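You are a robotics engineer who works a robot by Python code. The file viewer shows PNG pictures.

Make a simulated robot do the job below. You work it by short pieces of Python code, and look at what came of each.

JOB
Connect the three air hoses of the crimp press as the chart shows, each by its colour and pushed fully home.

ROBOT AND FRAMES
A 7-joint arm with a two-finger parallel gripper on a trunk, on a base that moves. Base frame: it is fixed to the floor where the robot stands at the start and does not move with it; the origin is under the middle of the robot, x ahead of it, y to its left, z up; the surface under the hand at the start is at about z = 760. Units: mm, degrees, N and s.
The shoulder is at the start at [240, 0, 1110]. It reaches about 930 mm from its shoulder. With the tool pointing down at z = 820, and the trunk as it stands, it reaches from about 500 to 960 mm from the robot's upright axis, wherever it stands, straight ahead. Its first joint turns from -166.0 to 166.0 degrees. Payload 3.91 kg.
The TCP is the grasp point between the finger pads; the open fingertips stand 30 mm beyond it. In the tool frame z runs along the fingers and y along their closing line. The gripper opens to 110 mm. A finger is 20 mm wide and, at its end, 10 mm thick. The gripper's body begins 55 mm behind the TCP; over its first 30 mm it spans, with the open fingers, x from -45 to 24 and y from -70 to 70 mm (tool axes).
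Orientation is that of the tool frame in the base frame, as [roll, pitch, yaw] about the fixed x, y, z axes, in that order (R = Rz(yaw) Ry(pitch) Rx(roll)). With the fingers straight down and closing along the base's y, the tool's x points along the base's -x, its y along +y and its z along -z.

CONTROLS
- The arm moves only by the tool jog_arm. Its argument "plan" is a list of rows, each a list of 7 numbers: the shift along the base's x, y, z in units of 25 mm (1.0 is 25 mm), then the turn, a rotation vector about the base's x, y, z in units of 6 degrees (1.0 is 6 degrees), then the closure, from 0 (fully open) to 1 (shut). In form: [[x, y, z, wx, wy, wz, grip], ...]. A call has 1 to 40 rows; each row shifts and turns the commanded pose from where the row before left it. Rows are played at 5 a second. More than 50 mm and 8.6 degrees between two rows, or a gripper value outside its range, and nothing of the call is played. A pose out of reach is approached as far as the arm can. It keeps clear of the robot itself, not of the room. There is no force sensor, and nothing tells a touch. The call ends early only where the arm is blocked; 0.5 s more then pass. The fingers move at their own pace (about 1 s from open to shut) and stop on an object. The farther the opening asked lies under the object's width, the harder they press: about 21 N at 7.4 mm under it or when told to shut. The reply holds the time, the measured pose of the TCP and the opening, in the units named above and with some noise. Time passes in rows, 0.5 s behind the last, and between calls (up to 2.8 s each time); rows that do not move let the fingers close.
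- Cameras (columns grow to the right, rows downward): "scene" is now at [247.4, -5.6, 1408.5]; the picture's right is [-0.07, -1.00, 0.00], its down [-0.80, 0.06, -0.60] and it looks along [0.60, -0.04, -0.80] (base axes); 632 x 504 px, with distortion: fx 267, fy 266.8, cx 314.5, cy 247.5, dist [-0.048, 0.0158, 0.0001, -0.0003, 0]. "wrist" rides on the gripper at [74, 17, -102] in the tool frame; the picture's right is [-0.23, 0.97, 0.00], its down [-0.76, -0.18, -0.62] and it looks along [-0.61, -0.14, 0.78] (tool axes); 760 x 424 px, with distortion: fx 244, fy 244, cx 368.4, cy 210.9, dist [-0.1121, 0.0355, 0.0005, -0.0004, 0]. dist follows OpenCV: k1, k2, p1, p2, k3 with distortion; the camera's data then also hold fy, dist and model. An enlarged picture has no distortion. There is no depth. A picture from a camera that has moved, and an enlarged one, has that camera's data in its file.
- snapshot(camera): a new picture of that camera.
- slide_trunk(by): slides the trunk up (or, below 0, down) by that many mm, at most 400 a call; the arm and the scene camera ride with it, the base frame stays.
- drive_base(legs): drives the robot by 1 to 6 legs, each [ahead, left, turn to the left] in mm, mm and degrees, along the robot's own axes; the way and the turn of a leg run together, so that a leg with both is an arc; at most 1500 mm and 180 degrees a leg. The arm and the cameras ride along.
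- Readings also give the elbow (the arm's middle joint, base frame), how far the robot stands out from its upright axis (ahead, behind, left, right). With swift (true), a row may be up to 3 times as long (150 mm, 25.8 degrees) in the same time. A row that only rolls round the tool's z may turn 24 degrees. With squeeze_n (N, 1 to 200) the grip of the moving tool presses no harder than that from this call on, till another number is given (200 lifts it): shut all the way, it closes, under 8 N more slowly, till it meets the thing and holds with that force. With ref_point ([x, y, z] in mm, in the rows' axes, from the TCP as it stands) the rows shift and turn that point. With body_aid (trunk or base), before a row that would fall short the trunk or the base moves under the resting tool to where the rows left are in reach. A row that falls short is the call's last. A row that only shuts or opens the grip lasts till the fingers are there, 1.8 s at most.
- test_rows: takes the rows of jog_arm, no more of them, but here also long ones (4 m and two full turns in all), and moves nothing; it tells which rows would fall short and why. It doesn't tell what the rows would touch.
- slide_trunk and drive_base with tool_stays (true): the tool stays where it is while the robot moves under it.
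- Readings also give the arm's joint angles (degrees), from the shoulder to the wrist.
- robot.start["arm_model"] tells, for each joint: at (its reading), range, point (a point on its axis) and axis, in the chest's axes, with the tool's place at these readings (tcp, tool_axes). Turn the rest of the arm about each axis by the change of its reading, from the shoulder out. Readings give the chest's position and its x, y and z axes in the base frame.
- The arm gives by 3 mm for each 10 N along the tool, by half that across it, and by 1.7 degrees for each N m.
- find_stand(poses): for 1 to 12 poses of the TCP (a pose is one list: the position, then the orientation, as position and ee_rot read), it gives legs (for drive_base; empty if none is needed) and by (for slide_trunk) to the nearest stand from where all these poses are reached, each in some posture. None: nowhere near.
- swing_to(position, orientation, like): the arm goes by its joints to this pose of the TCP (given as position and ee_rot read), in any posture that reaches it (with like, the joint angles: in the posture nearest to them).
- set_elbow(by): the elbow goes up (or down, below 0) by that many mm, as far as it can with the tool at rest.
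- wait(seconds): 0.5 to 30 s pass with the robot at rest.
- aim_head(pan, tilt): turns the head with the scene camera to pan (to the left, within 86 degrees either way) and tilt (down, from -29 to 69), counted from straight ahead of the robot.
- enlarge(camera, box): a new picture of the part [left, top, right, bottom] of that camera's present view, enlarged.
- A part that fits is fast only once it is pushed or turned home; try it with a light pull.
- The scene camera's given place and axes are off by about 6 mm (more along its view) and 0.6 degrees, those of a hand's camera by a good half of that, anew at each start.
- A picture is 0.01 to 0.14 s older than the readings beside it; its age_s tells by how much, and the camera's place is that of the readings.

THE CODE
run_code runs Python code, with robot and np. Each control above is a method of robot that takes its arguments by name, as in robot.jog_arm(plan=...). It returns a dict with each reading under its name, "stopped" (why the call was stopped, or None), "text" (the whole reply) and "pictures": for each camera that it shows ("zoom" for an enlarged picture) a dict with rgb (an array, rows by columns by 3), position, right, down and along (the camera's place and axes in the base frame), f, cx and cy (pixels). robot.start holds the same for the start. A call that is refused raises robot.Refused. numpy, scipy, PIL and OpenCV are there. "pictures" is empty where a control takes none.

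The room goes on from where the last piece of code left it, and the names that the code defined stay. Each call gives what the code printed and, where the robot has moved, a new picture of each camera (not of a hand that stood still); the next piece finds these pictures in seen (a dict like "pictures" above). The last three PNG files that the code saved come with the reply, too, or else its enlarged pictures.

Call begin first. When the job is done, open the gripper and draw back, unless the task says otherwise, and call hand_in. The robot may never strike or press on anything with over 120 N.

Request:
begin()

```text
The code runs in /workdir/runs/start0.
time: 0.0
position: [534.4, -82.7, 1195.3]
ee_rot: [180.0, 0.0, 180.0]
width: 110.1
joint angles: [83.9, 111.4, -51.2, 119.9, -50.1, 108.9, -129.5]
elbow: [299.7, -323.0, 1262.0]
trunk travel left (down, up): [-625.0, 57.0]
robot x, y, heading: [-1.3, -1.1, 0.1]
stands out: [586.0, 340.0, 340.0, 397.0]
chest position: [140.9, -0.6, 1109.6]
chest axes: [[1.0, 0.0, 0.0], [0.0, 1.0, 0.0], [0.0, 0.0, 1.0]]
head pan, tilt: [-4.2, 53.0]
at 0 s; pictures: scene, wrist
```

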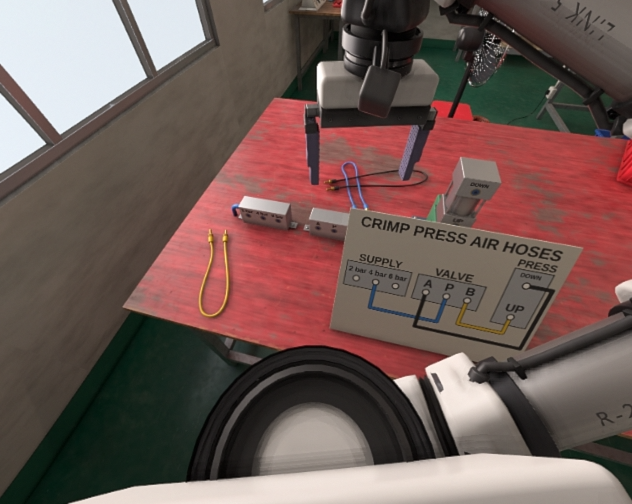

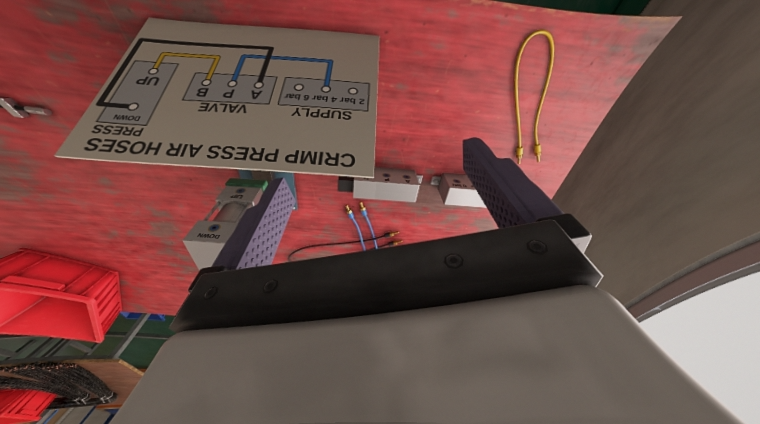

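```python
import json
print(robot.start.keys())
print(robot.start['arm_model'])
for k,v in robot.start['pictures'].items():
    print(k,{a:b for a,b in v.items() if a!='rgb'})
r=robot.enlarge(camera='scene',box=[320,190,600,380])
r=robot.enlarge(camera='scene',box=[190,140,400,330])
r=robot.enlarge(camera='scene',box=[310,130,520,260])
```

```text
dict_keys(['stopped', 'text', 'time', 'position', 'ee_rot', 'width', 'joint angles', 'elbow', 'trunk travel left (down, up)', 'robot x, y, heading', 'stands out', 'chest position', 'chest axes', 'head pan, tilt', 'pictures', 'arm_model'])
{'at': [83.93, 111.37, -51.2, 119.87, -50.12, 108.94, -129.53], 'range': [[-164.0, 164.0], [-66.0, 124.0], [-147.0, 147.0], [2.0, 147.0], [-164.0, 164.0], [-115.0, 115.0], [-172.0, 172.0]], 'point': [[100.0, 0.0, 100.0], [100.0, 0.0, 0.0], [110.6, -100.0, 39.4], [161.9, -322.5, 151.8], [247.5, -261.3, 210.6], [394.9, -82.7, 290.0], [394.9, -82.7, 220.0]], 'axis': [[0.0, 0.0, -1.0], [-0.9944, -0.1057, 0.0], [0.0984, -0.926, 0.3644], [-0.6531, 0.2162, 0.7258], [0.6021, 0.7295, 0.3245], [-0.7712, 0.6366, -0.0001], [0.0, -0.0001, -1.0]], 'slides': [False, False, False, False, False, False, False], 'tcp': [394.9, -82.8, 85.0], 'tool_axes': [[-1.0, 0.0001, 0.0], [0.0001, 1.0, -0.0001], [0.0, -0.0001, -1.0]]}
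scene {'position': array([ 247.4,   -5.6, 1408.5]), 'right': array([-0.0733, -0.9973,  0.    ]), 'down': array([-0.7968,  0.0585, -0.6014]), 'along': array([ 0.5998, -0.0441, -0.799 ]), 'f': 267.0, 'cx': 314.5, 'cy': 247.5, 'fy': 266.8, 'dist': array([-0.048 ,  0.0158,  0.0001, -0.0003,  0.    ]), 'model': 'radial', 'age_s': 0.125}
wrist {'position': array([ 461.6,  -65.8, 1296.3]), 'right': array([ 2.276e-01,  9.737e-01, -9.000e-04]), 'down': array([ 0.762 , -0.1775,  0.6227]), 'along': array([ 0.6062, -0.1425, -0.7824]), 'f': 244.0, 'cx': 368.4, 'cy': 210.9, 'fy': 244.0, 'dist': array([-0.1121,  0.0355,  0.0005, -0.0004,  0.    ]), 'model': 'radial', 'age_s': 0.136}
at 0 s; pictures: 002_zoom.png, 003_zoom.png, 004_zoom.png
```

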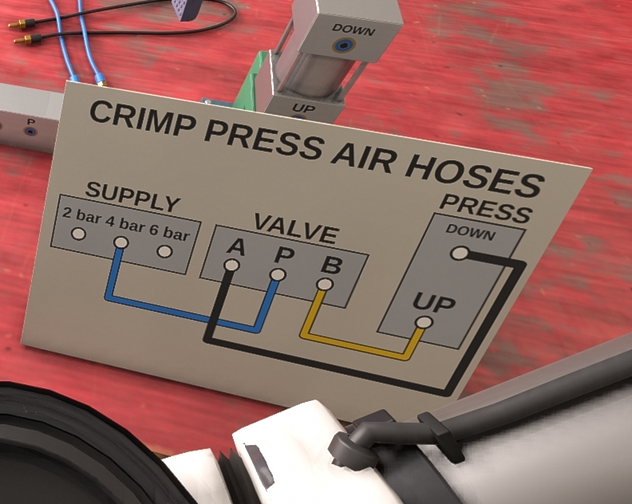

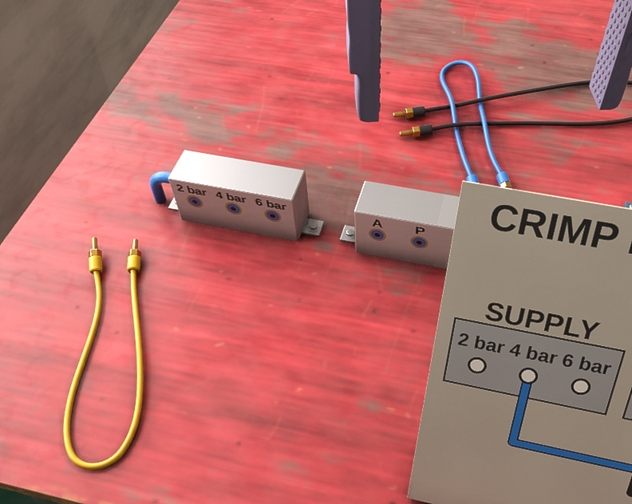

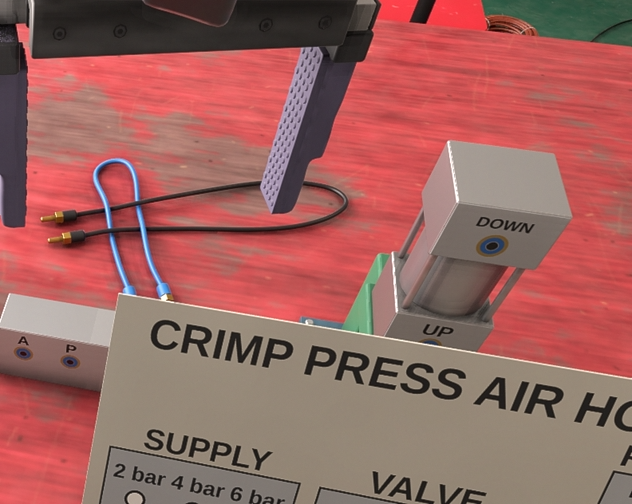

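```python
import cv2, numpy as np
from scipy.spatial.transform import Rotation as Rot
from PIL import Image
np.set_printoptions(precision=1,suppress=True,linewidth=150)
def Kd(p):
    K=np.array([[p['f'],0,p['cx']],[0,p.get('fy',p['f']),p['cy']],[0,0,1.]])
    d=p.get('dist',None)
    d=np.zeros(5) if d is None else np.array(d,float)
    return K,d
def Rcam(p):
    R=np.stack([p['right'],p['down'],p['along']],1).astype(float)
    u,s,vt=np.linalg.svd(R); return u@vt
def ray(p,uv):
    K,d=Kd(p)
    n=cv2.undistortPointsIter(np.array([[uv]],float),K,d,None,None,(cv2.TERM_CRITERIA_COUNT|cv2.TERM_CRITERIA_EPS,100,1e-9))[0,0]
    v=Rcam(p)@np.array([n[0],n[1],1.]); return np.array(p['position'],float),v/np.linalg.norm(v)
def onz(p,uv,z):
    o,v=ray(p,uv); return o+v*(z-o[2])/v[2]
def proj(p,X):
    K,d=Kd(p); X=np.atleast_2d(np.array(X,float))
    c=(X-p['position'])@Rcam(p)
    return cv2.projectPoints(c,np.zeros(3),np.zeros(3),K,d)[0][:,0]
def tri(obs):
    A=np.zeros((3,3));b=np.zeros(3);rs=[]
    for p,uv in obs:
        o,v=ray(p,uv);M=np.eye(3)-np.outer(v,v);A+=M;b+=M@o;rs.append((o,M))
    X=np.linalg.solve(A,b)
    return X,[round(float(np.linalg.norm(M@(X-o))),1) for o,M in rs]
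S0=robot.start['pictures']['scene'];W0=robot.start['pictures']['wrist']
for n,a,b in [('chart TL',(351,208),(375,176)),('chart TR',(582,248),(55,156)),('chart BL',(330,328),(379,36)),('yel1',(210,230),(539,162)),('yel2',(225,230),(519,163)),('yelloop',(210,316),(540,32)),('down',(475,192),(214,227)),('table corner',(124,308),(681,17)),('blk1',(327,182),(398,243))]:
    print(n,tri([(S0,a),(W0,b)]))
robot.enlarge(camera='wrist',box=[170,150,420,290])
robot.enlarge(camera='wrist',box=[320,130,570,270])
robot.enlarge(camera='scene',box=[190,180,310,276])
```

```text
chart TL (array([ 594.8,  -94.1, 1062.2]), [4.4, 4.4])
chart TR (array([ 494.2, -514.3, 1019.9]), [9.3, 9.3])
chart BL (array([476.2, -55.2, 779.1]), [4.9, 4.9])
yel1 (array([799.8, 274. , 792.1]), [0.7, 0.7])
yel2 (array([793.4, 225.8, 793.1]), [2.6, 2.6])
yelloop (array([530.3, 239.6, 771. ]), [1.5, 1.5])
down (array([ 660. , -381.1, 1017. ]), [9.6, 9.6])
table corner (array([572.4, 477.7, 759.8]), [1.4, 1.4])
blk1 (array([937.2, -96.9, 842.4]), [0.5, 0.5])
at 0 s; pictures: 005_zoom.png, 006_zoom.png, 007_zoom.png
```

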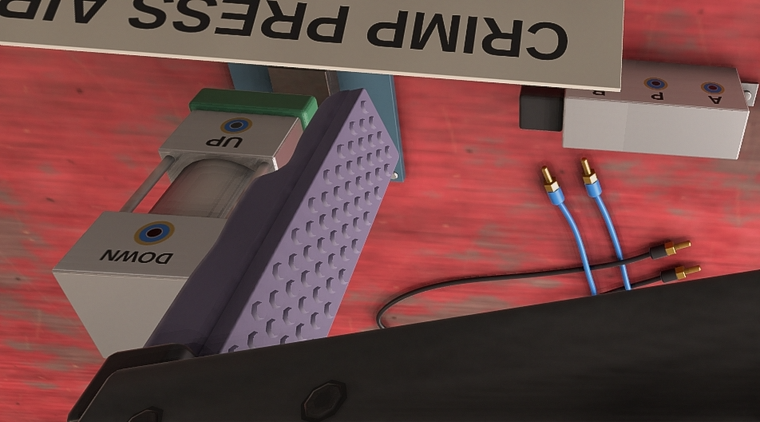

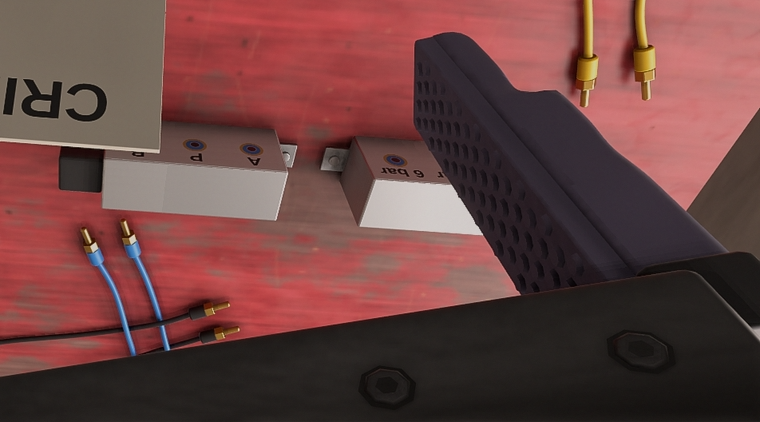

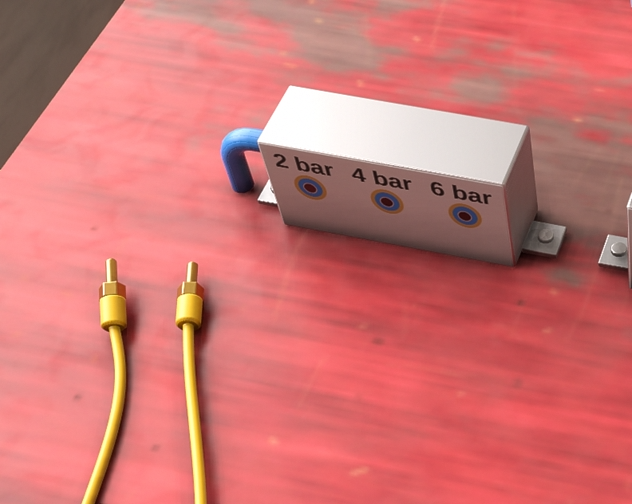

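```python
import time
state={'last':robot.start,'grip':0.0}
def eul(e): return Rot.from_euler('xyz',e,degrees=True)
def upd(r):
    state['last']=r
    return r
def P(): return np.array(state['last']['position'],float)
def RR(): return eul(state['last']['ee_rot'])
def show(r=None):
    r=r or state['last']
    print('t',r['time'],'pos',r['position'],'rot',r['ee_rot'],'w',r['width'],'q',r['joint angles'],'elb',r['elbow'],'stop',r['stopped'])
def rows_to(p0,R0,p1,R1,g,step=30,astep=6):
    d=np.array(p1,float)-p0; rv=(R1*R0.inv()).as_rotvec(degrees=True)
    n=int(max(1,np.ceil(np.linalg.norm(d)/step),np.ceil(np.linalg.norm(rv)/astep)))
    return [list(d/n/25)+list(rv/n/6)+[g] for _ in range(n)]
def play(rows,**kw):
    for i in range(0,len(rows),40):
        r=upd(robot.jog_arm(plan=[[float(x) for x in row] for row in rows[i:i+40]],**kw))
        if r['stopped']: print('STOPPED',r['text']);break
    return r
def goto(p,R=None,g=None,step=30,astep=6,**kw):
    if g is not None: state['grip']=g
    R=RR() if R is None else R
    return play(rows_to(P(),RR(),p,R,state['grip'],step,astep),**kw)
pics={}
DOWN=eul([180,0,180])
r=goto([560,150,1195],DOWN);show()
print(r['text'])
pics['a']=r['pictures']
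```

```text
t 2.2 pos [561.4, 148.9, 1195.7] rot [-179.9, 0.0, 179.9] w 110.1 q [43.3, 118.6, -59.7, 112.5, -51.1, 103.1, -98.2] elb [487.3, -187.2, 1295.8] stop None
time: 2.2
position: [561.4, 148.9, 1195.7]
ee_rot: [-179.9, 0.0, 179.9]
width: 110.1
joint angles: [43.3, 118.6, -59.7, 112.5, -51.1, 103.1, -98.2]
elbow: [487.3, -187.2, 1295.8]
joints allow a turn about the tool's z of: [270.0, -80.0]
trunk travel left (down, up): [-625.0, 57.0]
robot x, y, heading: [-1.3, -1.1, 0.1]
stands out: [606.0, 340.0, 340.0, 340.0]
chest position: [140.8, -0.4, 1110.0]
chest axes: [[1.0, -0.0001, -0.0001], [0.0001, 1.0, 0.0003], [0.0001, -0.0003, 1.0]]
head pan, tilt: [-4.2, 53.0]
at 2 s; pictures: scene, wrist
```

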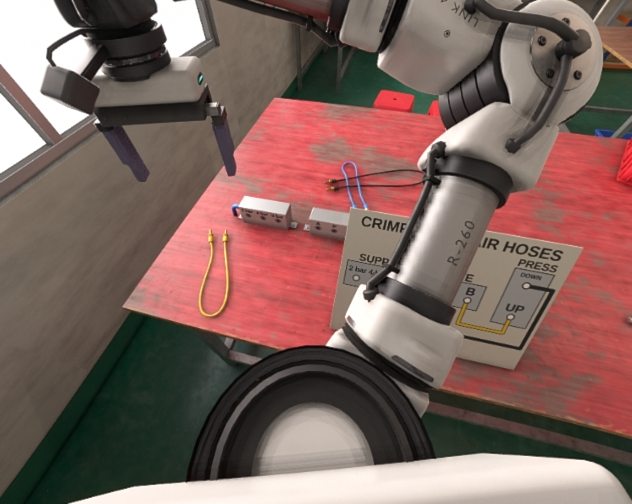

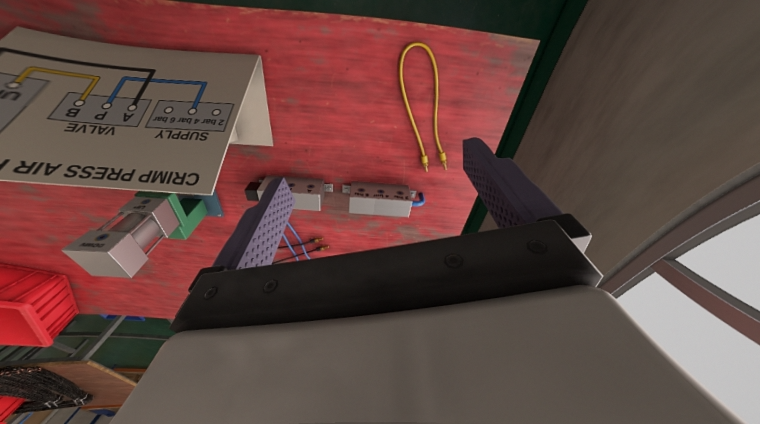

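```python
def save(p,name,scale=1):
    im=Image.fromarray(p['rgb'])
    if scale!=1: im=im.resize((int(im.width*scale),int(im.height*scale)),Image.LANCZOS)
    im.save(name)
r=goto([850,100,1195],DOWN);show()
pics['b']=r['pictures']; save(pics['b']['wrist'],'b.png',1.5)
r=goto([900,-150,1195],DOWN);show()
pics['c']=r['pictures']; save(pics['c']['wrist'],'c.png',1.5)
```

```text
t 4.7 pos [849.9, 100.6, 1194.0] rot [-179.9, -0.2, -179.9] w 110.1 q [18.1, 113.9, -81.7, 49.9, -75.9, 111.4, -143.8] elb [562.4, -66.6, 1261.5] stop None
Traceback (most recent call last):
  File "code4", line 7, in <module>
    pics['b']=r['pictures']; save(pics['b']['wrist'],'b.png',1.5)
                                  ~~~~~~~~~^^^^^^^^^
KeyError: 'wrist'
at 5 s; pictures: scene, wrist
```

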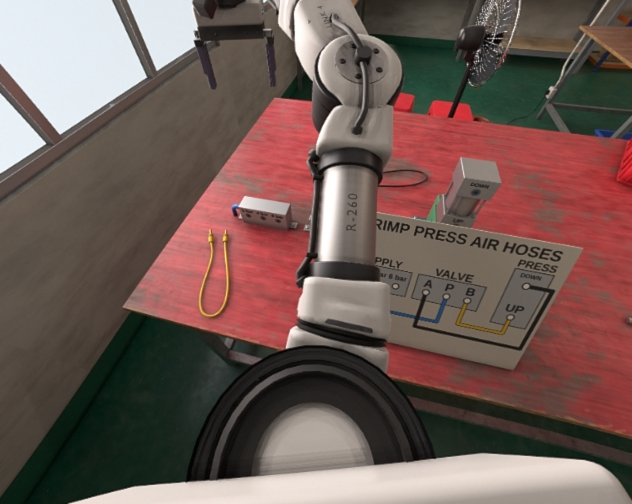

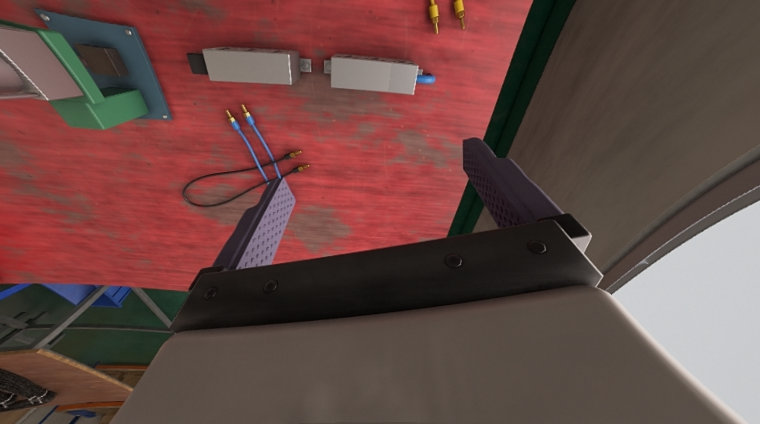

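```python
def snap(cam='wrist'):
    r=robot.snapshot(camera=cam); return r['pictures'][cam]
def zoom(box,cam='wrist'):
    r=robot.enlarge(camera=cam,box=[int(round(b)) for b in box]); return r['pictures']['zoom']
print(pics['a'].keys(), seen.keys())
pics['b']=dict(seen)
print({a:b for a,b in seen['wrist'].items() if a!='rgb'})
z=zoom([170,20,450,176]);pics['bz1']=z
print({a:b for a,b in z.items() if a!='rgb'})
z=zoom([160,90,380,213]);pics['bz2']=z
r=goto([800,-150,1195],DOWN);show()
pics['c']=snap()
```

```text
dict_keys([]) dict_keys(['scene', 'wrist'])
{'position': array([ 776.5,  117.1, 1296.5]), 'right': array([ 0.2,  1. , -0. ]), 'down': array([ 0.8, -0.2,  0.6]), 'along': array([ 0.6, -0.1, -0.8]), 'f': 244.0, 'cx': 368.4, 'cy': 210.9, 'fy': 244.0, 'dist': array([-0.1,  0. ,  0. , -0. ,  0. ]), 'model': 'radial', 'age_s': 0.122}
{'position': array([ 776.5,  117.1, 1296.5]), 'right': array([ 0.2,  1. , -0. ]), 'down': array([ 0.8, -0.2,  0.6]), 'along': array([ 0.6, -0.1, -0.8]), 'f': 589.9, 'cx': 536.7, 'cy': 506.7, 'age_s': 0.122}
t 7.0 pos [801.2, -150.8, 1195.0] rot [180.0, -0.1, -179.9] w 110.1 q [49.9, 112.1, -75.0, 63.8, -75.4, 112.4, -160.2] elb [478.4, -230.2, 1253.4] stop None
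at 7 s; pictures: scene, wrist, 012_zoom.png, 013_zoom.png
```

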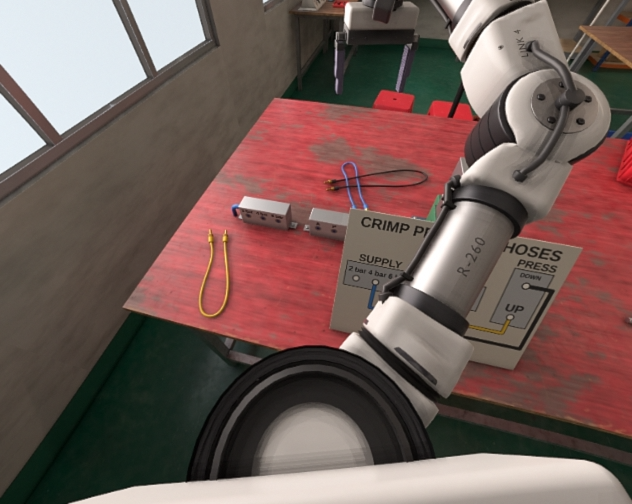

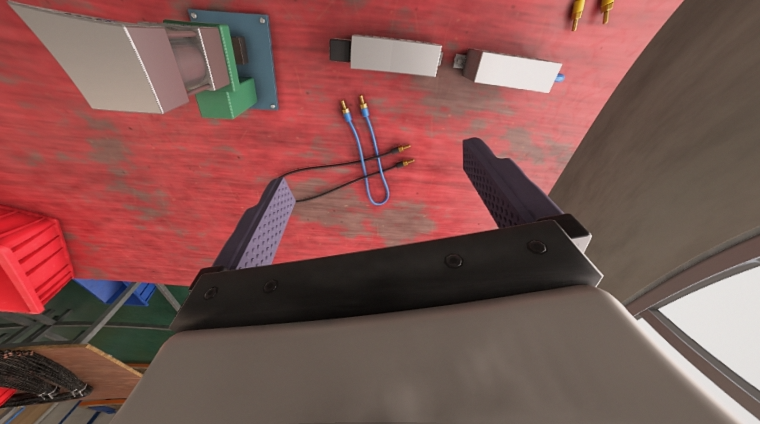

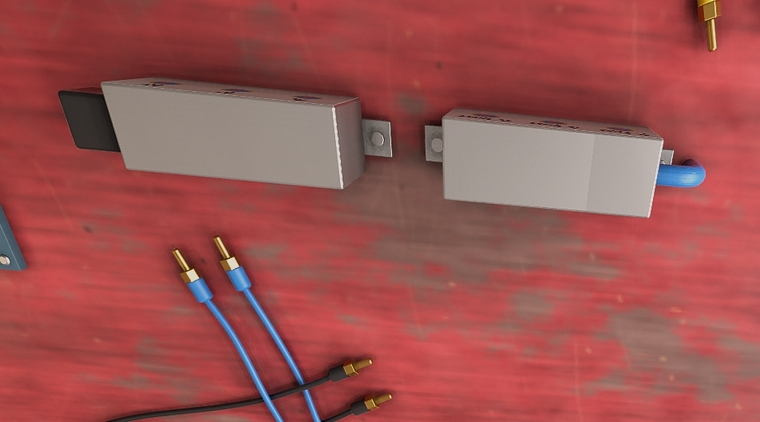

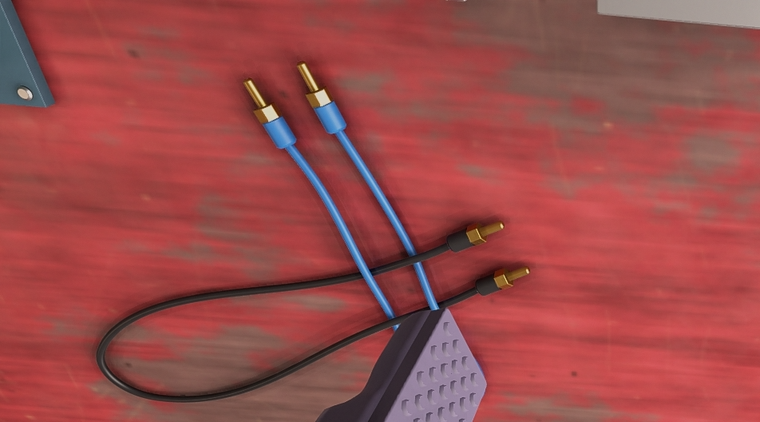

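```python
np.set_printoptions(precision=3,suppress=True,linewidth=150)
pics['cz1']=zoom([310,85,450,215])
pics['cz2']=zoom([0,0,290,162])
pics['cz3']=zoom([320,0,640,178])
```

```text
at 7 s; pictures: 017_zoom.png, 018_zoom.png, 019_zoom.png
```

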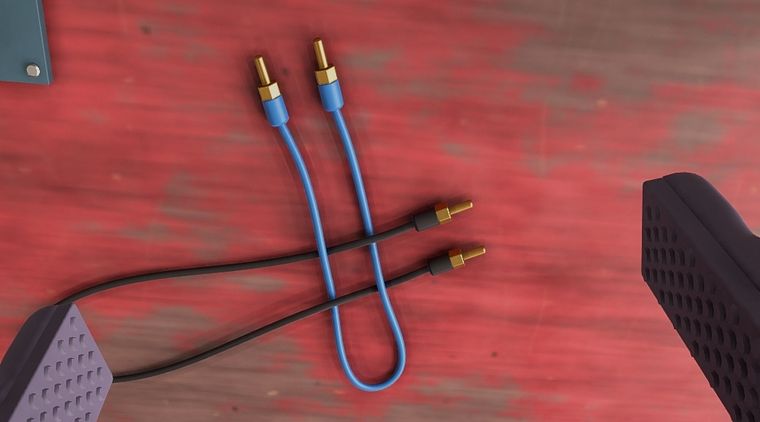

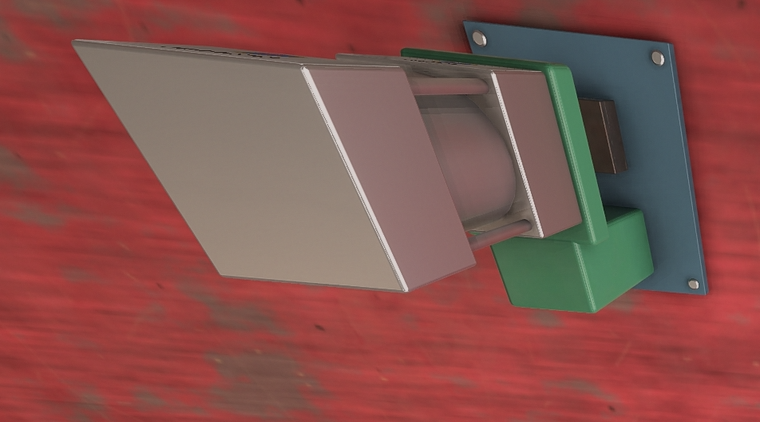

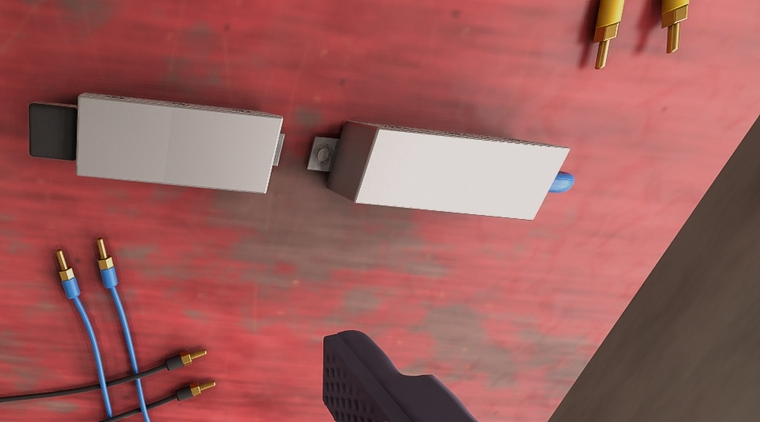

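```python
z=zoom([350,140,400,190])
Image.fromarray(z['rgb']).resize((1520,848),Image.LANCZOS).save('x.png')
b1,b2,c1,c2,c3=pics['bz1'],pics['bz2'],pics['cz1'],pics['cz2'],pics['cz3']
np.set_printoptions(precision=1,suppress=True,linewidth=150)
for n,o in [('valve top FL',[(b1,(333,106)),(c3,(282,116))]),('valve top BL',[(b1,(341,189)),(c3,(266,192))]),('valve top FR',[(b1,(102,83)),(c3,(79,95))]),('valve top BR',[(b1,(127,169)),(c3,(77,175))]),
 ('sup top FR',[(b1,(443,117)),(c3,(379,129))]),('sup top BR',[(b1,(444,198)),(c3,(356,202))]),('sup top FL',[(b1,(663,140)),(c3,(570,148))]),('sup top BL',[(b1,(650,217)),(c3,(534,220))]),
 ('blue1 tip',[(b2,(247,81)),(c1,(257,57))]),('blue1 rear',[(b2,(287,145)),(c1,(280,124))]),('blue2 tip',[(b2,(301,64)),(c1,(318,39))]),('blue2 rear',[(b2,(337,131)),(c1,(334,109))]),
 ('blk1 tip',[(b2,(503,226)),(c1,(472,205))]),('blk1 rear',[(b2,(449,244)),(c1,(416,223))]),('blk2 tip',[(b2,(529,271)),(c1,(485,250))]),('blk2 rear',[(b2,(477,289)),(c1,(430,268))]),
 ('press base BL bolt',[(b2,(25,93)),(c1,(33,70))]),('yel tip',[(b1,(712,50)),(c3,(599,68))])]:
    print(n,tri(o))
```

```text
valve top FL (array([777.8, -21.2, 829.5]), [1.4, 1.4])
valve top BL (array([823.8, -35.7, 832.9]), [1.5, 1.5])
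valve top FR (array([ 732.7, -161.7,  828. ]), [1.2, 1.2])
valve top BR (array([ 779.4, -176.2,  830.1]), [0.9, 0.9])
sup top FR (array([800.7,  47.4, 831.7]), [0.6, 0.6])
sup top BR (array([846.1,  32.9, 833.4]), [0.9, 0.9])
sup top FL (array([846. , 187.7, 831.3]), [1.3, 1.3])
sup top BL (array([891.9, 173.6, 832.1]), [0.8, 0.8])
blue1 tip (array([ 842.2, -216.3,  765.6]), [1.2, 1.2])
blue1 rear (array([ 885.8, -213. ,  768.3]), [0.6, 0.6])
blue2 tip (array([ 840.4, -174.7,  767.8]), [1.4, 1.4])
blue2 rear (array([ 884.8, -174.7,  767.7]), [0.9, 0.9])
blk1 tip (array([974.4, -91.9, 768.2]), [1.1, 1.1])
blk1 rear (array([ 976.7, -134.3,  773.4]), [1.1, 1.1])
blk2 tip (array([1012.6,  -86.7,  769. ]), [1.3, 1.3])
blk2 rear (array([1016.3, -130. ,  772.8]), [1.3, 1.3])
press base BL bolt (array([ 815.6, -361. ,  769.3]), [0.8, 0.8])
yel tip (array([808.8, 235.8, 770.6]), [1.2, 1.2])
at 7 s; pictures: x.png
```

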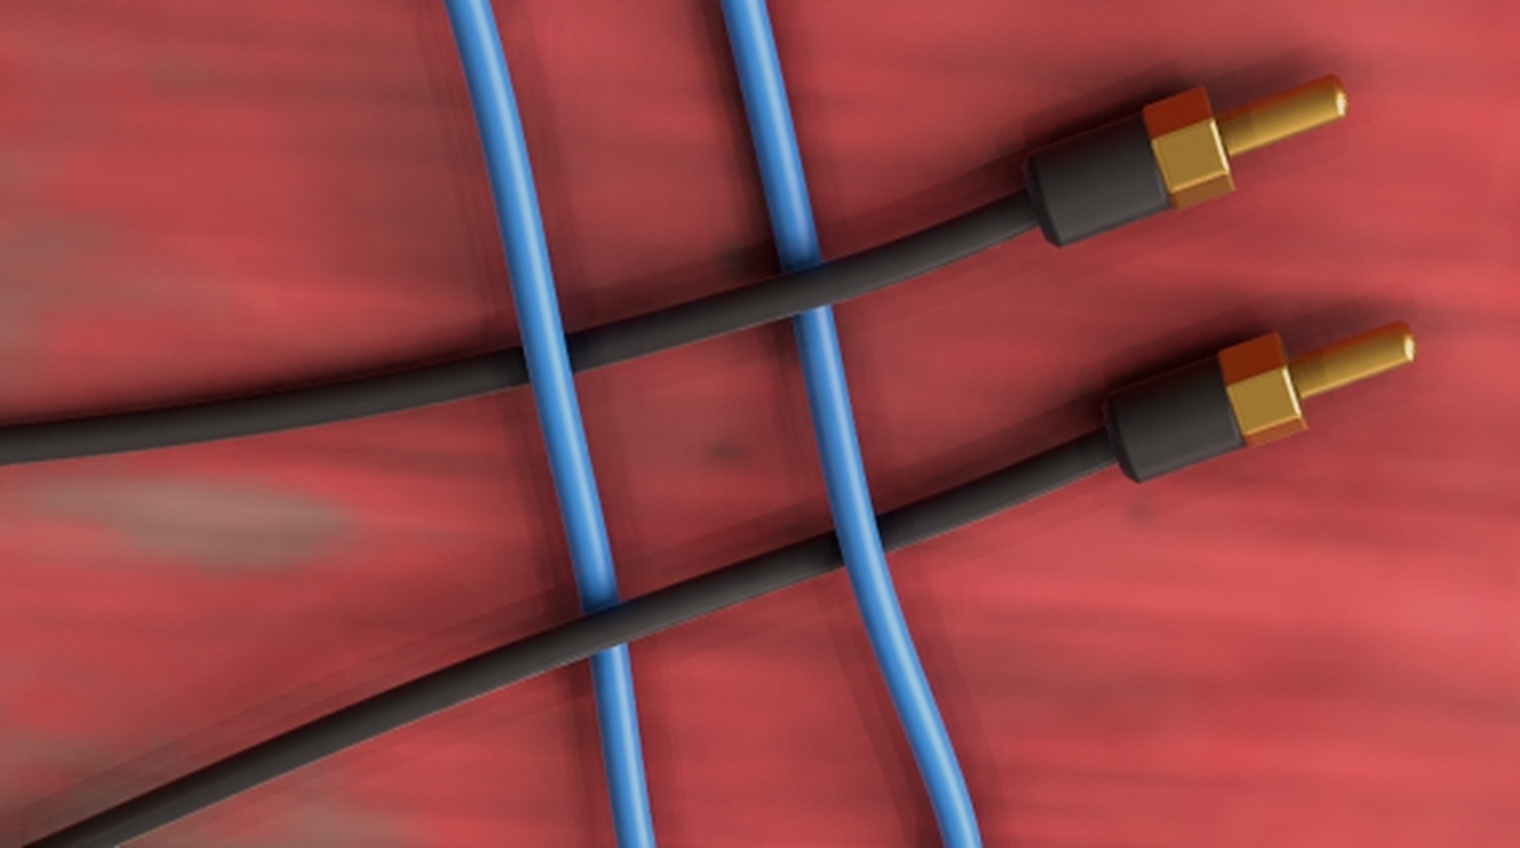

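```python
YAW=-17.8
RW=Rot.from_euler('z',YAW,degrees=True)
def W2B(p): return RW.apply(np.array(p,float))
def B2W(p): return RW.inv().apply(np.array(p,float))
def Rt(yaw=0,pitch=0,roll=0):
    # work-frame tool orientation. pitch>0: fingers point forward (+u); roll>0: fingers point to +v ; yaw about z applied last
    return RW*Rot.from_euler('z',yaw,degrees=True)*Rot.from_euler('x',roll,degrees=True)*Rot.from_euler('y',-pitch,degrees=True)*DOWN
views={}
def rec(name,boxes=(),cam='wrist'):
    r=robot.snapshot(camera=cam)
    d={'full':r['pictures'][cam],'pos':np.array(r.get('position',P())),'rot':r.get('ee_rot',state['last']['ee_rot'])}
    d['z']=[zoom(b,cam) for b in boxes]
    views[name]=d
    return d
print(robot.snapshot(camera='wrist').keys())
r=goto(W2B([660,-130,1195]),Rt(0,0));show()
d=rec('d')
```

```text
dict_keys(['stopped', 'text', 'taken', 'pictures'])
t 9.5 pos [585.0, -323.4, 1195.8] rot [179.8, 0.5, 162.1] w 110.1 q [93.0, 111.1, -65.7, 90.7, -66.8, 111.7, -155.2] elb [256.5, -333.4, 1252.6] stop None
at 9 s; pictures: scene, wrist
```

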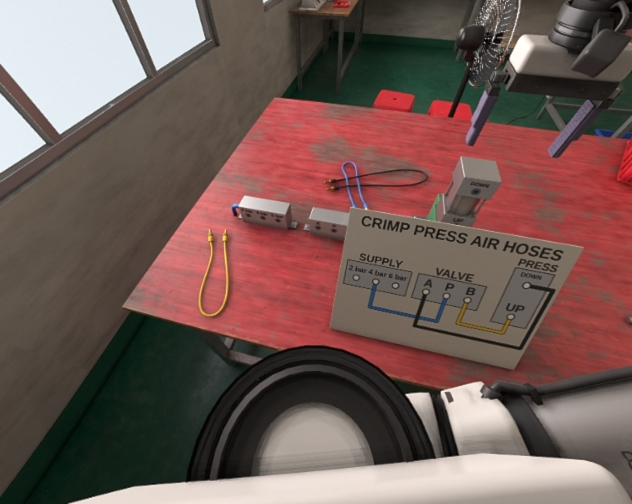

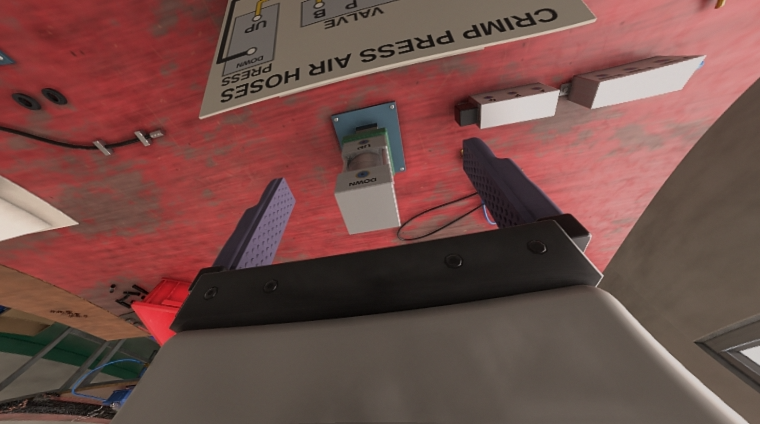

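```python
def settle(s=0.5): return upd(robot.wait(seconds=s))
def rec(name,boxes=(),cam='wrist',w=0.5):
    if w: settle(w)
    d={'full':snap(cam),'pos':P(),'R':RR(),'rd':state['last']}
    d['z']=[zoom(b,cam) for b in boxes]
    views[name]=d
    return d
d=rec('d',[[290,90,450,240],[440,30,740,150]]);show()
r=goto(W2B([620,60,1160]),Rt(-25,0));show()
d=rec('e');show()
```

```text
t 10.0 pos [584.9, -323.2, 1196.0] rot [179.8, 0.5, 162.1] w 110.1 q [92.9, 111.1, -65.8, 90.7, -66.8, 111.7, -155.1] elb [256.5, -333.4, 1252.6] stop None
t 11.9 pos [611.5, -134.7, 1158.6] rot [-180.0, -0.5, 136.9] w 110.1 q [81.8, 112.5, -65.1, 109.9, -59.0, 103.7, -100.0] elb [318.9, -321.4, 1259.5] stop None
t 12.4 pos [611.7, -134.3, 1158.4] rot [-179.8, -0.2, 137.2] w 110.1 q [81.8, 112.6, -65.1, 110.2, -59.3, 103.6, -100.0] elb [318.0, -318.6, 1261.3] stop None
at 12 s; pictures: scene, wrist, 027_zoom.png, 028_zoom.png
```

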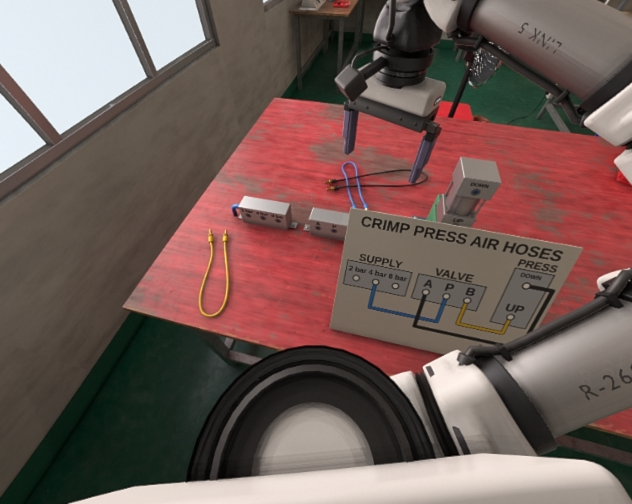

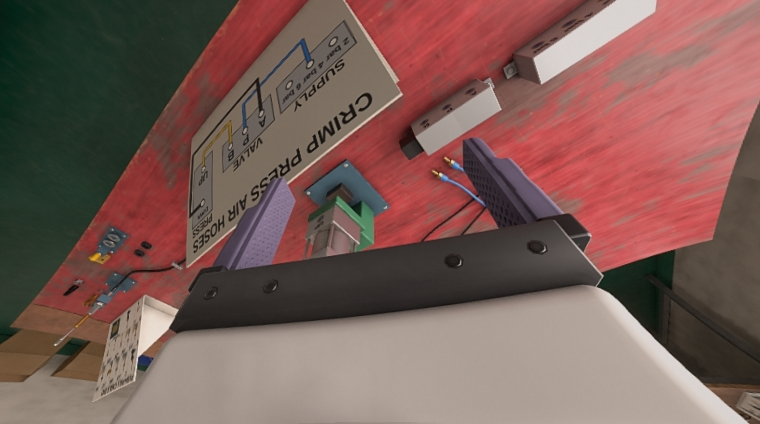

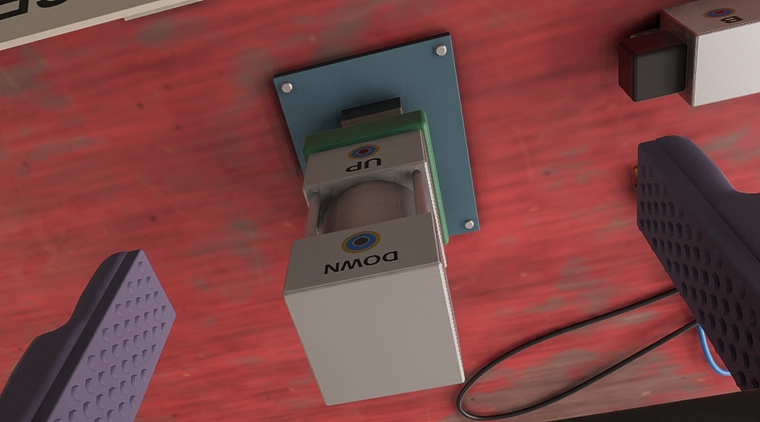

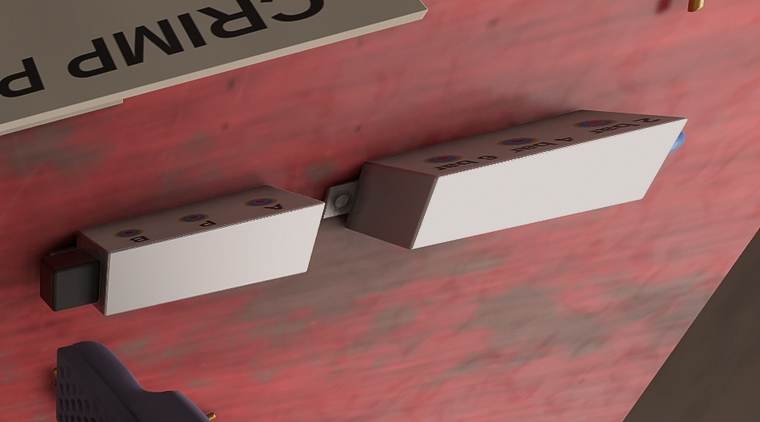

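```python
def triW(o):
    X,e=tri(o); return B2W(X),e
D=views['d'];E=views['e']
print('chart TL',triW([(D['full'],(596,19)),(E['full'],(402,94)),(W0,(375,176)),(S0,(351,208))]))
print('chart TR',triW([(D['full'],(199,118)),(E['full'],(186,267)),(W0,(55,156)),(S0,(582,248))]))
print('chart BR',triW([(E['full'],(191,137)),(W0,(121,18)),(S0,(514,369))]))
print('chart BL',B2W(onz(W0,(379,36),760)),B2W(onz(S0,(330,328),760)))
print('foot L',B2W(onz(E['full'],(398,80),762)))
r=goto(W2B([560,-60,1170]),Rt(0,0));show()
d=rec('f',[[250,130,400,280],[400,60,700,200]]);show()
```

```text
chart TL (array([ 621.3,   95.7, 1029.7]), [2.0, 3.4, 6.9, 7.8])
chart TR (array([ 620.3, -325.4, 1024.8]), [4.3, 4.8, 5.2, 14.0])
chart BR (array([ 470.9, -332.3,  778.1]), [20.8, 18.6, 2.2])
chart BL [470.8  98.7 760. ] [477.1  88.6 760. ]
foot L [662.3  97.9 762. ]
t 13.8 pos [513.1, -227.3, 1168.0] rot [179.8, -0.1, 162.2] w 110.1 q [102.9, 108.4, -57.9, 115.6, -57.7, 108.5, -138.7] elb [194.1, -332.8, 1241.2] stop None
t 14.3 pos [514.3, -227.1, 1170.0] rot [179.8, 0.0, 162.2] w 110.1 q [102.8, 108.4, -57.9, 115.5, -57.8, 108.5, -138.8] elb [196.5, -332.4, 1241.3] stop None
at 14 s; pictures: scene, wrist, 036_zoom.png, 037_zoom.png
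```

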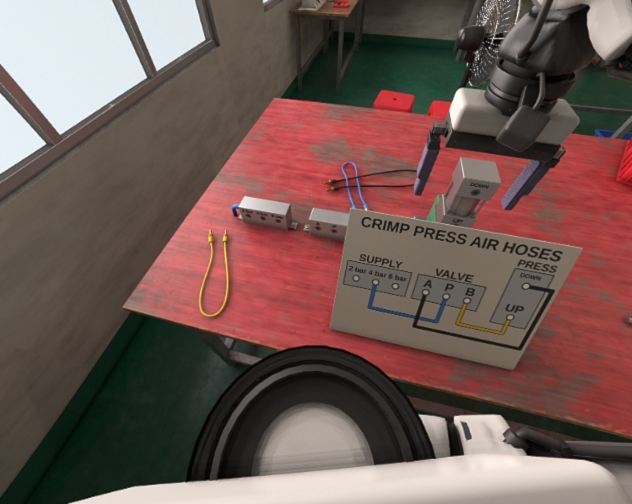

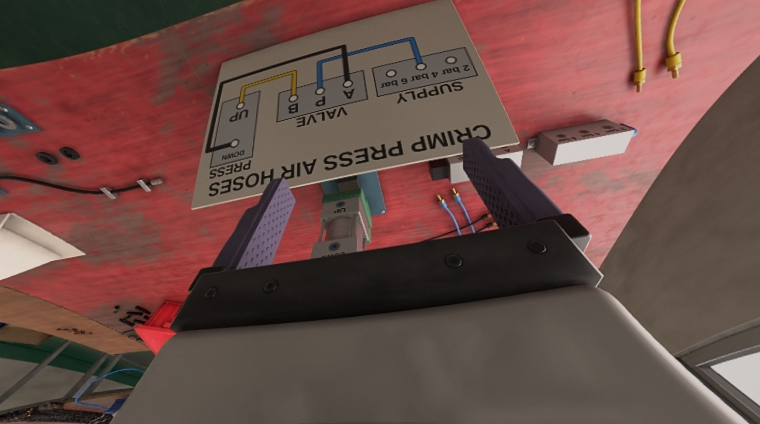

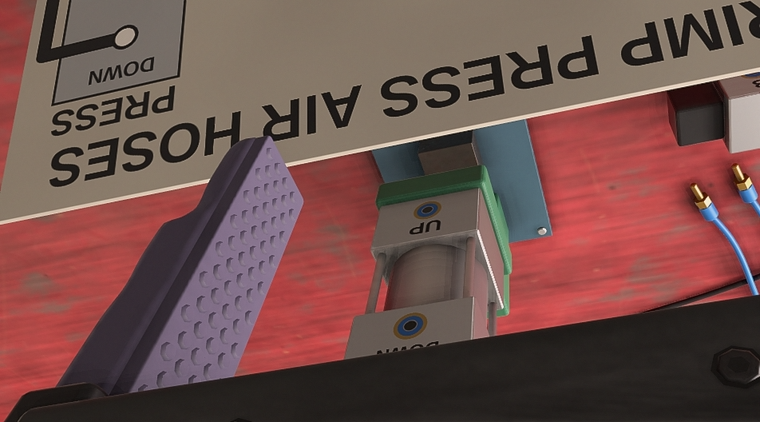

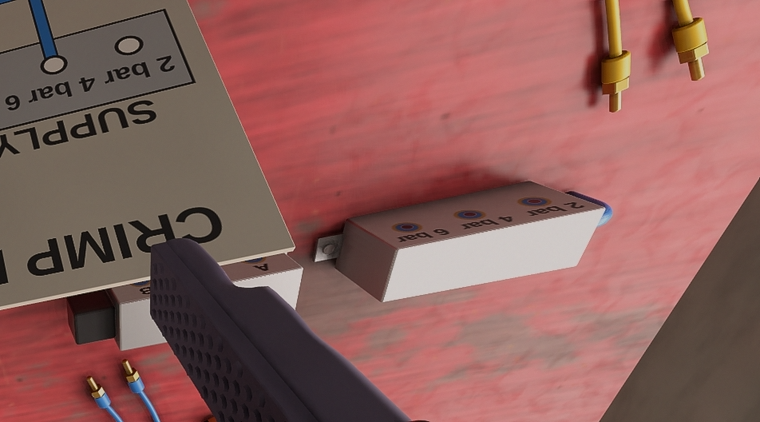

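```python
F=views['f'];dz0,dz1=D['z'];fz0,fz1=F['z']
print('chart TL',triW([(D['full'],(596,19)),(E['full'],(402,94)),(fz1,(296,250))]))
print('chart TR',triW([(D['full'],(199,118)),(E['full'],(186,267)),(F['full'],(191,209))]))
print('chart BR',triW([(E['full'],(191,137)),(F['full'],(222,63))]))
print('DOWN',triW([(dz0,(361,241)),(fz0,(410,326))]))
print('UP',triW([(dz0,(364,151)),(fz0,(427,210))]))
print('press top FL',triW([(dz0,(441,262)),(c2,(303,66))]))
print('press top FR',triW([(dz0,(284,294)),(c2,(72,40))]))
print('press top BL',triW([(dz0,(464,382)),(c2,(406,291))]))
print('press top BR',triW([(dz0,(326,405)),(c2,(220,275))]))
print('press low FL',triW([(dz0,(423,160)),(c2,(494,72))]))
print('green FL',triW([(dz0,(427,121)),(c2,(569,67))]))
print('base FL',triW([(dz0,(450,35)),(c2,(672,43))]))
print('base FR',triW([(dz0,(274,79)),(c2,(464,21))]))
print('4bar',triW([(dz1,(517,142)),(fz1,(469,214))]))
print('6bar',triW([(dz1,(442,160)),(fz1,(405,227))]))
print('2bar',triW([(dz1,(594,124)),(fz1,(535,202))]))
def onu(p,uv,u):
    o,v=ray(p,uv);o=B2W(o);v=B2W(v);return o+v*(u-o[0])/v[0]
for n,uv in [('A',(262,202)),('P',(194,218)),('B',(131,233))]: print(n,onu(dz1,uv,747))
for n,o in [('blue1 tip',[(b2,(247,81)),(c1,(257,57))]),('blue1 rear',[(b2,(287,145)),(c1,(280,124))]),('blue2 tip',[(b2,(301,64)),(c1,(318,39))]),('blue2 rear',[(b2,(337,131)),(c1,(334,109))]),
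 ('blk1 tip',[(b2,(503,226)),(c1,(472,205))]),('blk1 rear',[(b2,(449,244)),(c1,(416,223))]),('blk2 tip',[(b2,(529,271)),(c1,(485,250))]),('blk2 rear',[(b2,(477,289)),(c1,(430,268))])]: print(n,triW(o))
print('yel',B2W(onz(fz1,(615,110),768)),B2W(onz(fz1,(615,53),768)),B2W(onz(fz1,(698,78),768)),B2W(onz(fz1,(687,22),768)))
```

```text
chart TL (array([ 623.1,   99.3, 1024.3]), [0.9, 0.6, 0.9])
chart TR (array([ 619.8, -322.1, 1021.1]), [0.8, 0.1, 0.8])
chart BR (array([ 469.2, -315.4,  767. ]), [0.9, 0.9])
DOWN (array([ 747.5, -156.8, 1007.7]), [0.3, 0.3])
UP (array([ 746.8, -156.1,  897.6]), [0.2, 0.2])
press top FL (array([ 746.4, -118.8, 1042.2]), [0.5, 0.5])
press top FR (array([ 746.2, -193.2, 1042. ]), [1.1, 1.1])
press top BL (array([ 820.6, -119.2, 1042.7]), [1.1, 1.1])
press top BR (array([ 820.5, -194. , 1042.2]), [1.0, 1.0])
press low FL (array([ 746.8, -120.1,  928.9]), [0.6, 0.6])
green FL (array([ 744.9, -112.3,  869.8]), [3.1, 3.1])
base FL (array([726.3, -85. , 764.4]), [1.2, 1.2])
base FR (array([ 726.1, -224.4,  767.3]), [0.5, 0.5])
4bar (array([749. , 367.1, 797.5]), [0.5, 0.5])
6bar (array([748.7, 317.8, 797.9]), [0.7, 0.7])
2bar (array([748.9, 414.2, 799.6]), [0.1, 0.1])
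A [747.  192.9 801.5]
P [747.  144.5 800.7]
B [747.   98.  800.4]
blue1 tip (array([868.1,  51.5, 765.6]), [1.2, 1.2])
blue1 rear (array([908.5,  67.9, 768.3]), [0.6, 0.6])
blue2 tip (array([853.6,  90.6, 767.8]), [1.4, 1.4])
blue2 rear (array([895.9, 104.1, 767.7]), [0.9, 0.9])
blk1 tip (array([955.9, 210.4, 768.2]), [1.1, 1.1])
blk1 rear (array([971. , 170.7, 773.4]), [1.1, 1.1])
blk2 tip (array([990.7, 227. , 769. ]), [1.3, 1.3])
blk2 rear (array([1007.4,  186.9,  772.8]), [1.3, 1.3])
yel [699.7 476.6 768. ] [655.3 456.8 768. ] [688.9 528.3 768. ] [645.3 498.7 768. ]
at 14 s; pictures: none, as the robot has not moved
```

```python
r=upd(robot.aim_head(pan=55,tilt=55))
s=snap('scene');pics['left']=s
save(s,'left.png',1.5)
print({a:b for a,b in s.items() if a!='rgb'})
```

```text
{'position': array([ 213.2,   61.8, 1406.5]), 'right': array([ 0.8, -0.6,  0. ]), 'down': array([-0.5, -0.7, -0.6]), 'along': array([ 0.3,  0.5, -0.8]), 'f': 267.0, 'cx': 314.5, 'cy': 247.5, 'fy': 266.8, 'dist': array([-0.,  0.,  0., -0.,  0.]), 'model': 'radial', 'age_s': 0.118}
at 16 s; pictures: scene, wrist, left.png
```

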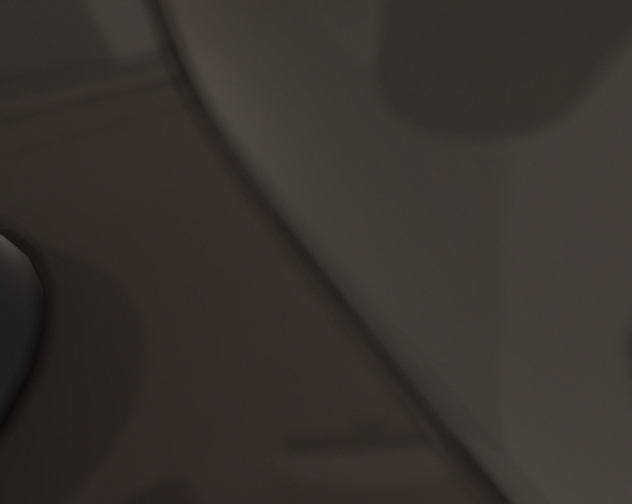

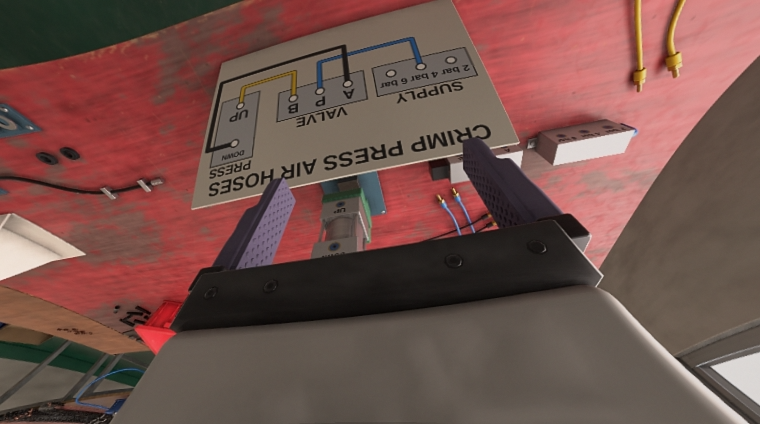

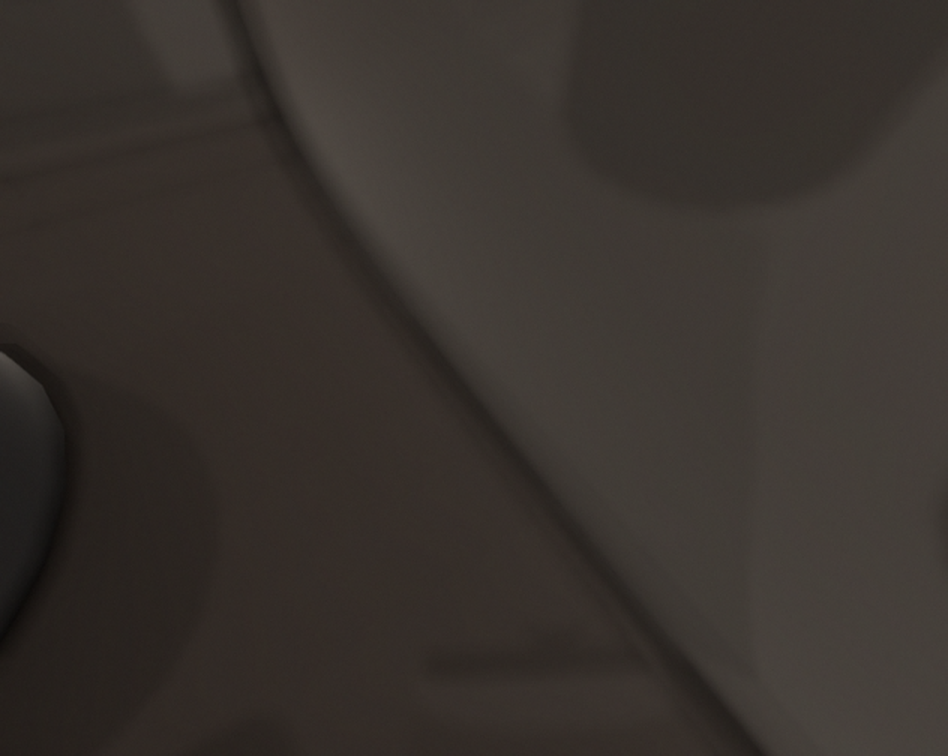

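```python
print(r['text'])
r=upd(robot.aim_head(pan=25,tilt=55))
s=snap('scene');pics['left2']=s
save(s,'left2.png',1.)
r=upd(robot.aim_head(pan=40,tilt=40))
s=snap('scene');pics['left3']=s
print(r['text'])
```

```text
time: 16.0
position: [514.3, -227.0, 1170.0]
ee_rot: [179.8, 0.0, 162.2]
width: 110.1
joint angles: [102.8, 108.4, -57.9, 115.5, -57.8, 108.5, -138.7]
elbow: [196.5, -332.4, 1241.3]
trunk travel left (down, up): [-625.0, 57.0]
robot x, y, heading: [-1.3, -1.1, 0.1]
stands out: [562.0, 340.0, 340.0, 408.0]
chest position: [140.5, -0.3, 1110.0]
chest axes: [[1.0, 0.0, 0.0], [0.0, 1.0, 0.0], [0.0, 0.0, 1.0]]
head pan, tilt: [55.0, 55.1]
time: 18.5
position: [514.3, -227.0, 1170.0]
ee_rot: [179.8, 0.0, 162.2]
width: 110.1
joint angles: [102.8, 108.4, -57.9, 115.5, -57.8, 108.5, -138.7]
elbow: [196.5, -332.4, 1241.3]
trunk travel left (down, up): [-625.0, 57.0]
robot x, y, heading: [-1.3, -1.1, 0.1]
stands out: [562.0, 340.0, 340.0, 408.0]
chest position: [140.5, -0.3, 1110.0]
chest axes: [[1.0, 0.0, 0.0], [0.0, 1.0, 0.0], [0.0, 0.0, 1.0]]
head pan, tilt: [40.0, 40.1]
at 18 s; pictures: scene, wrist, left2.png
```

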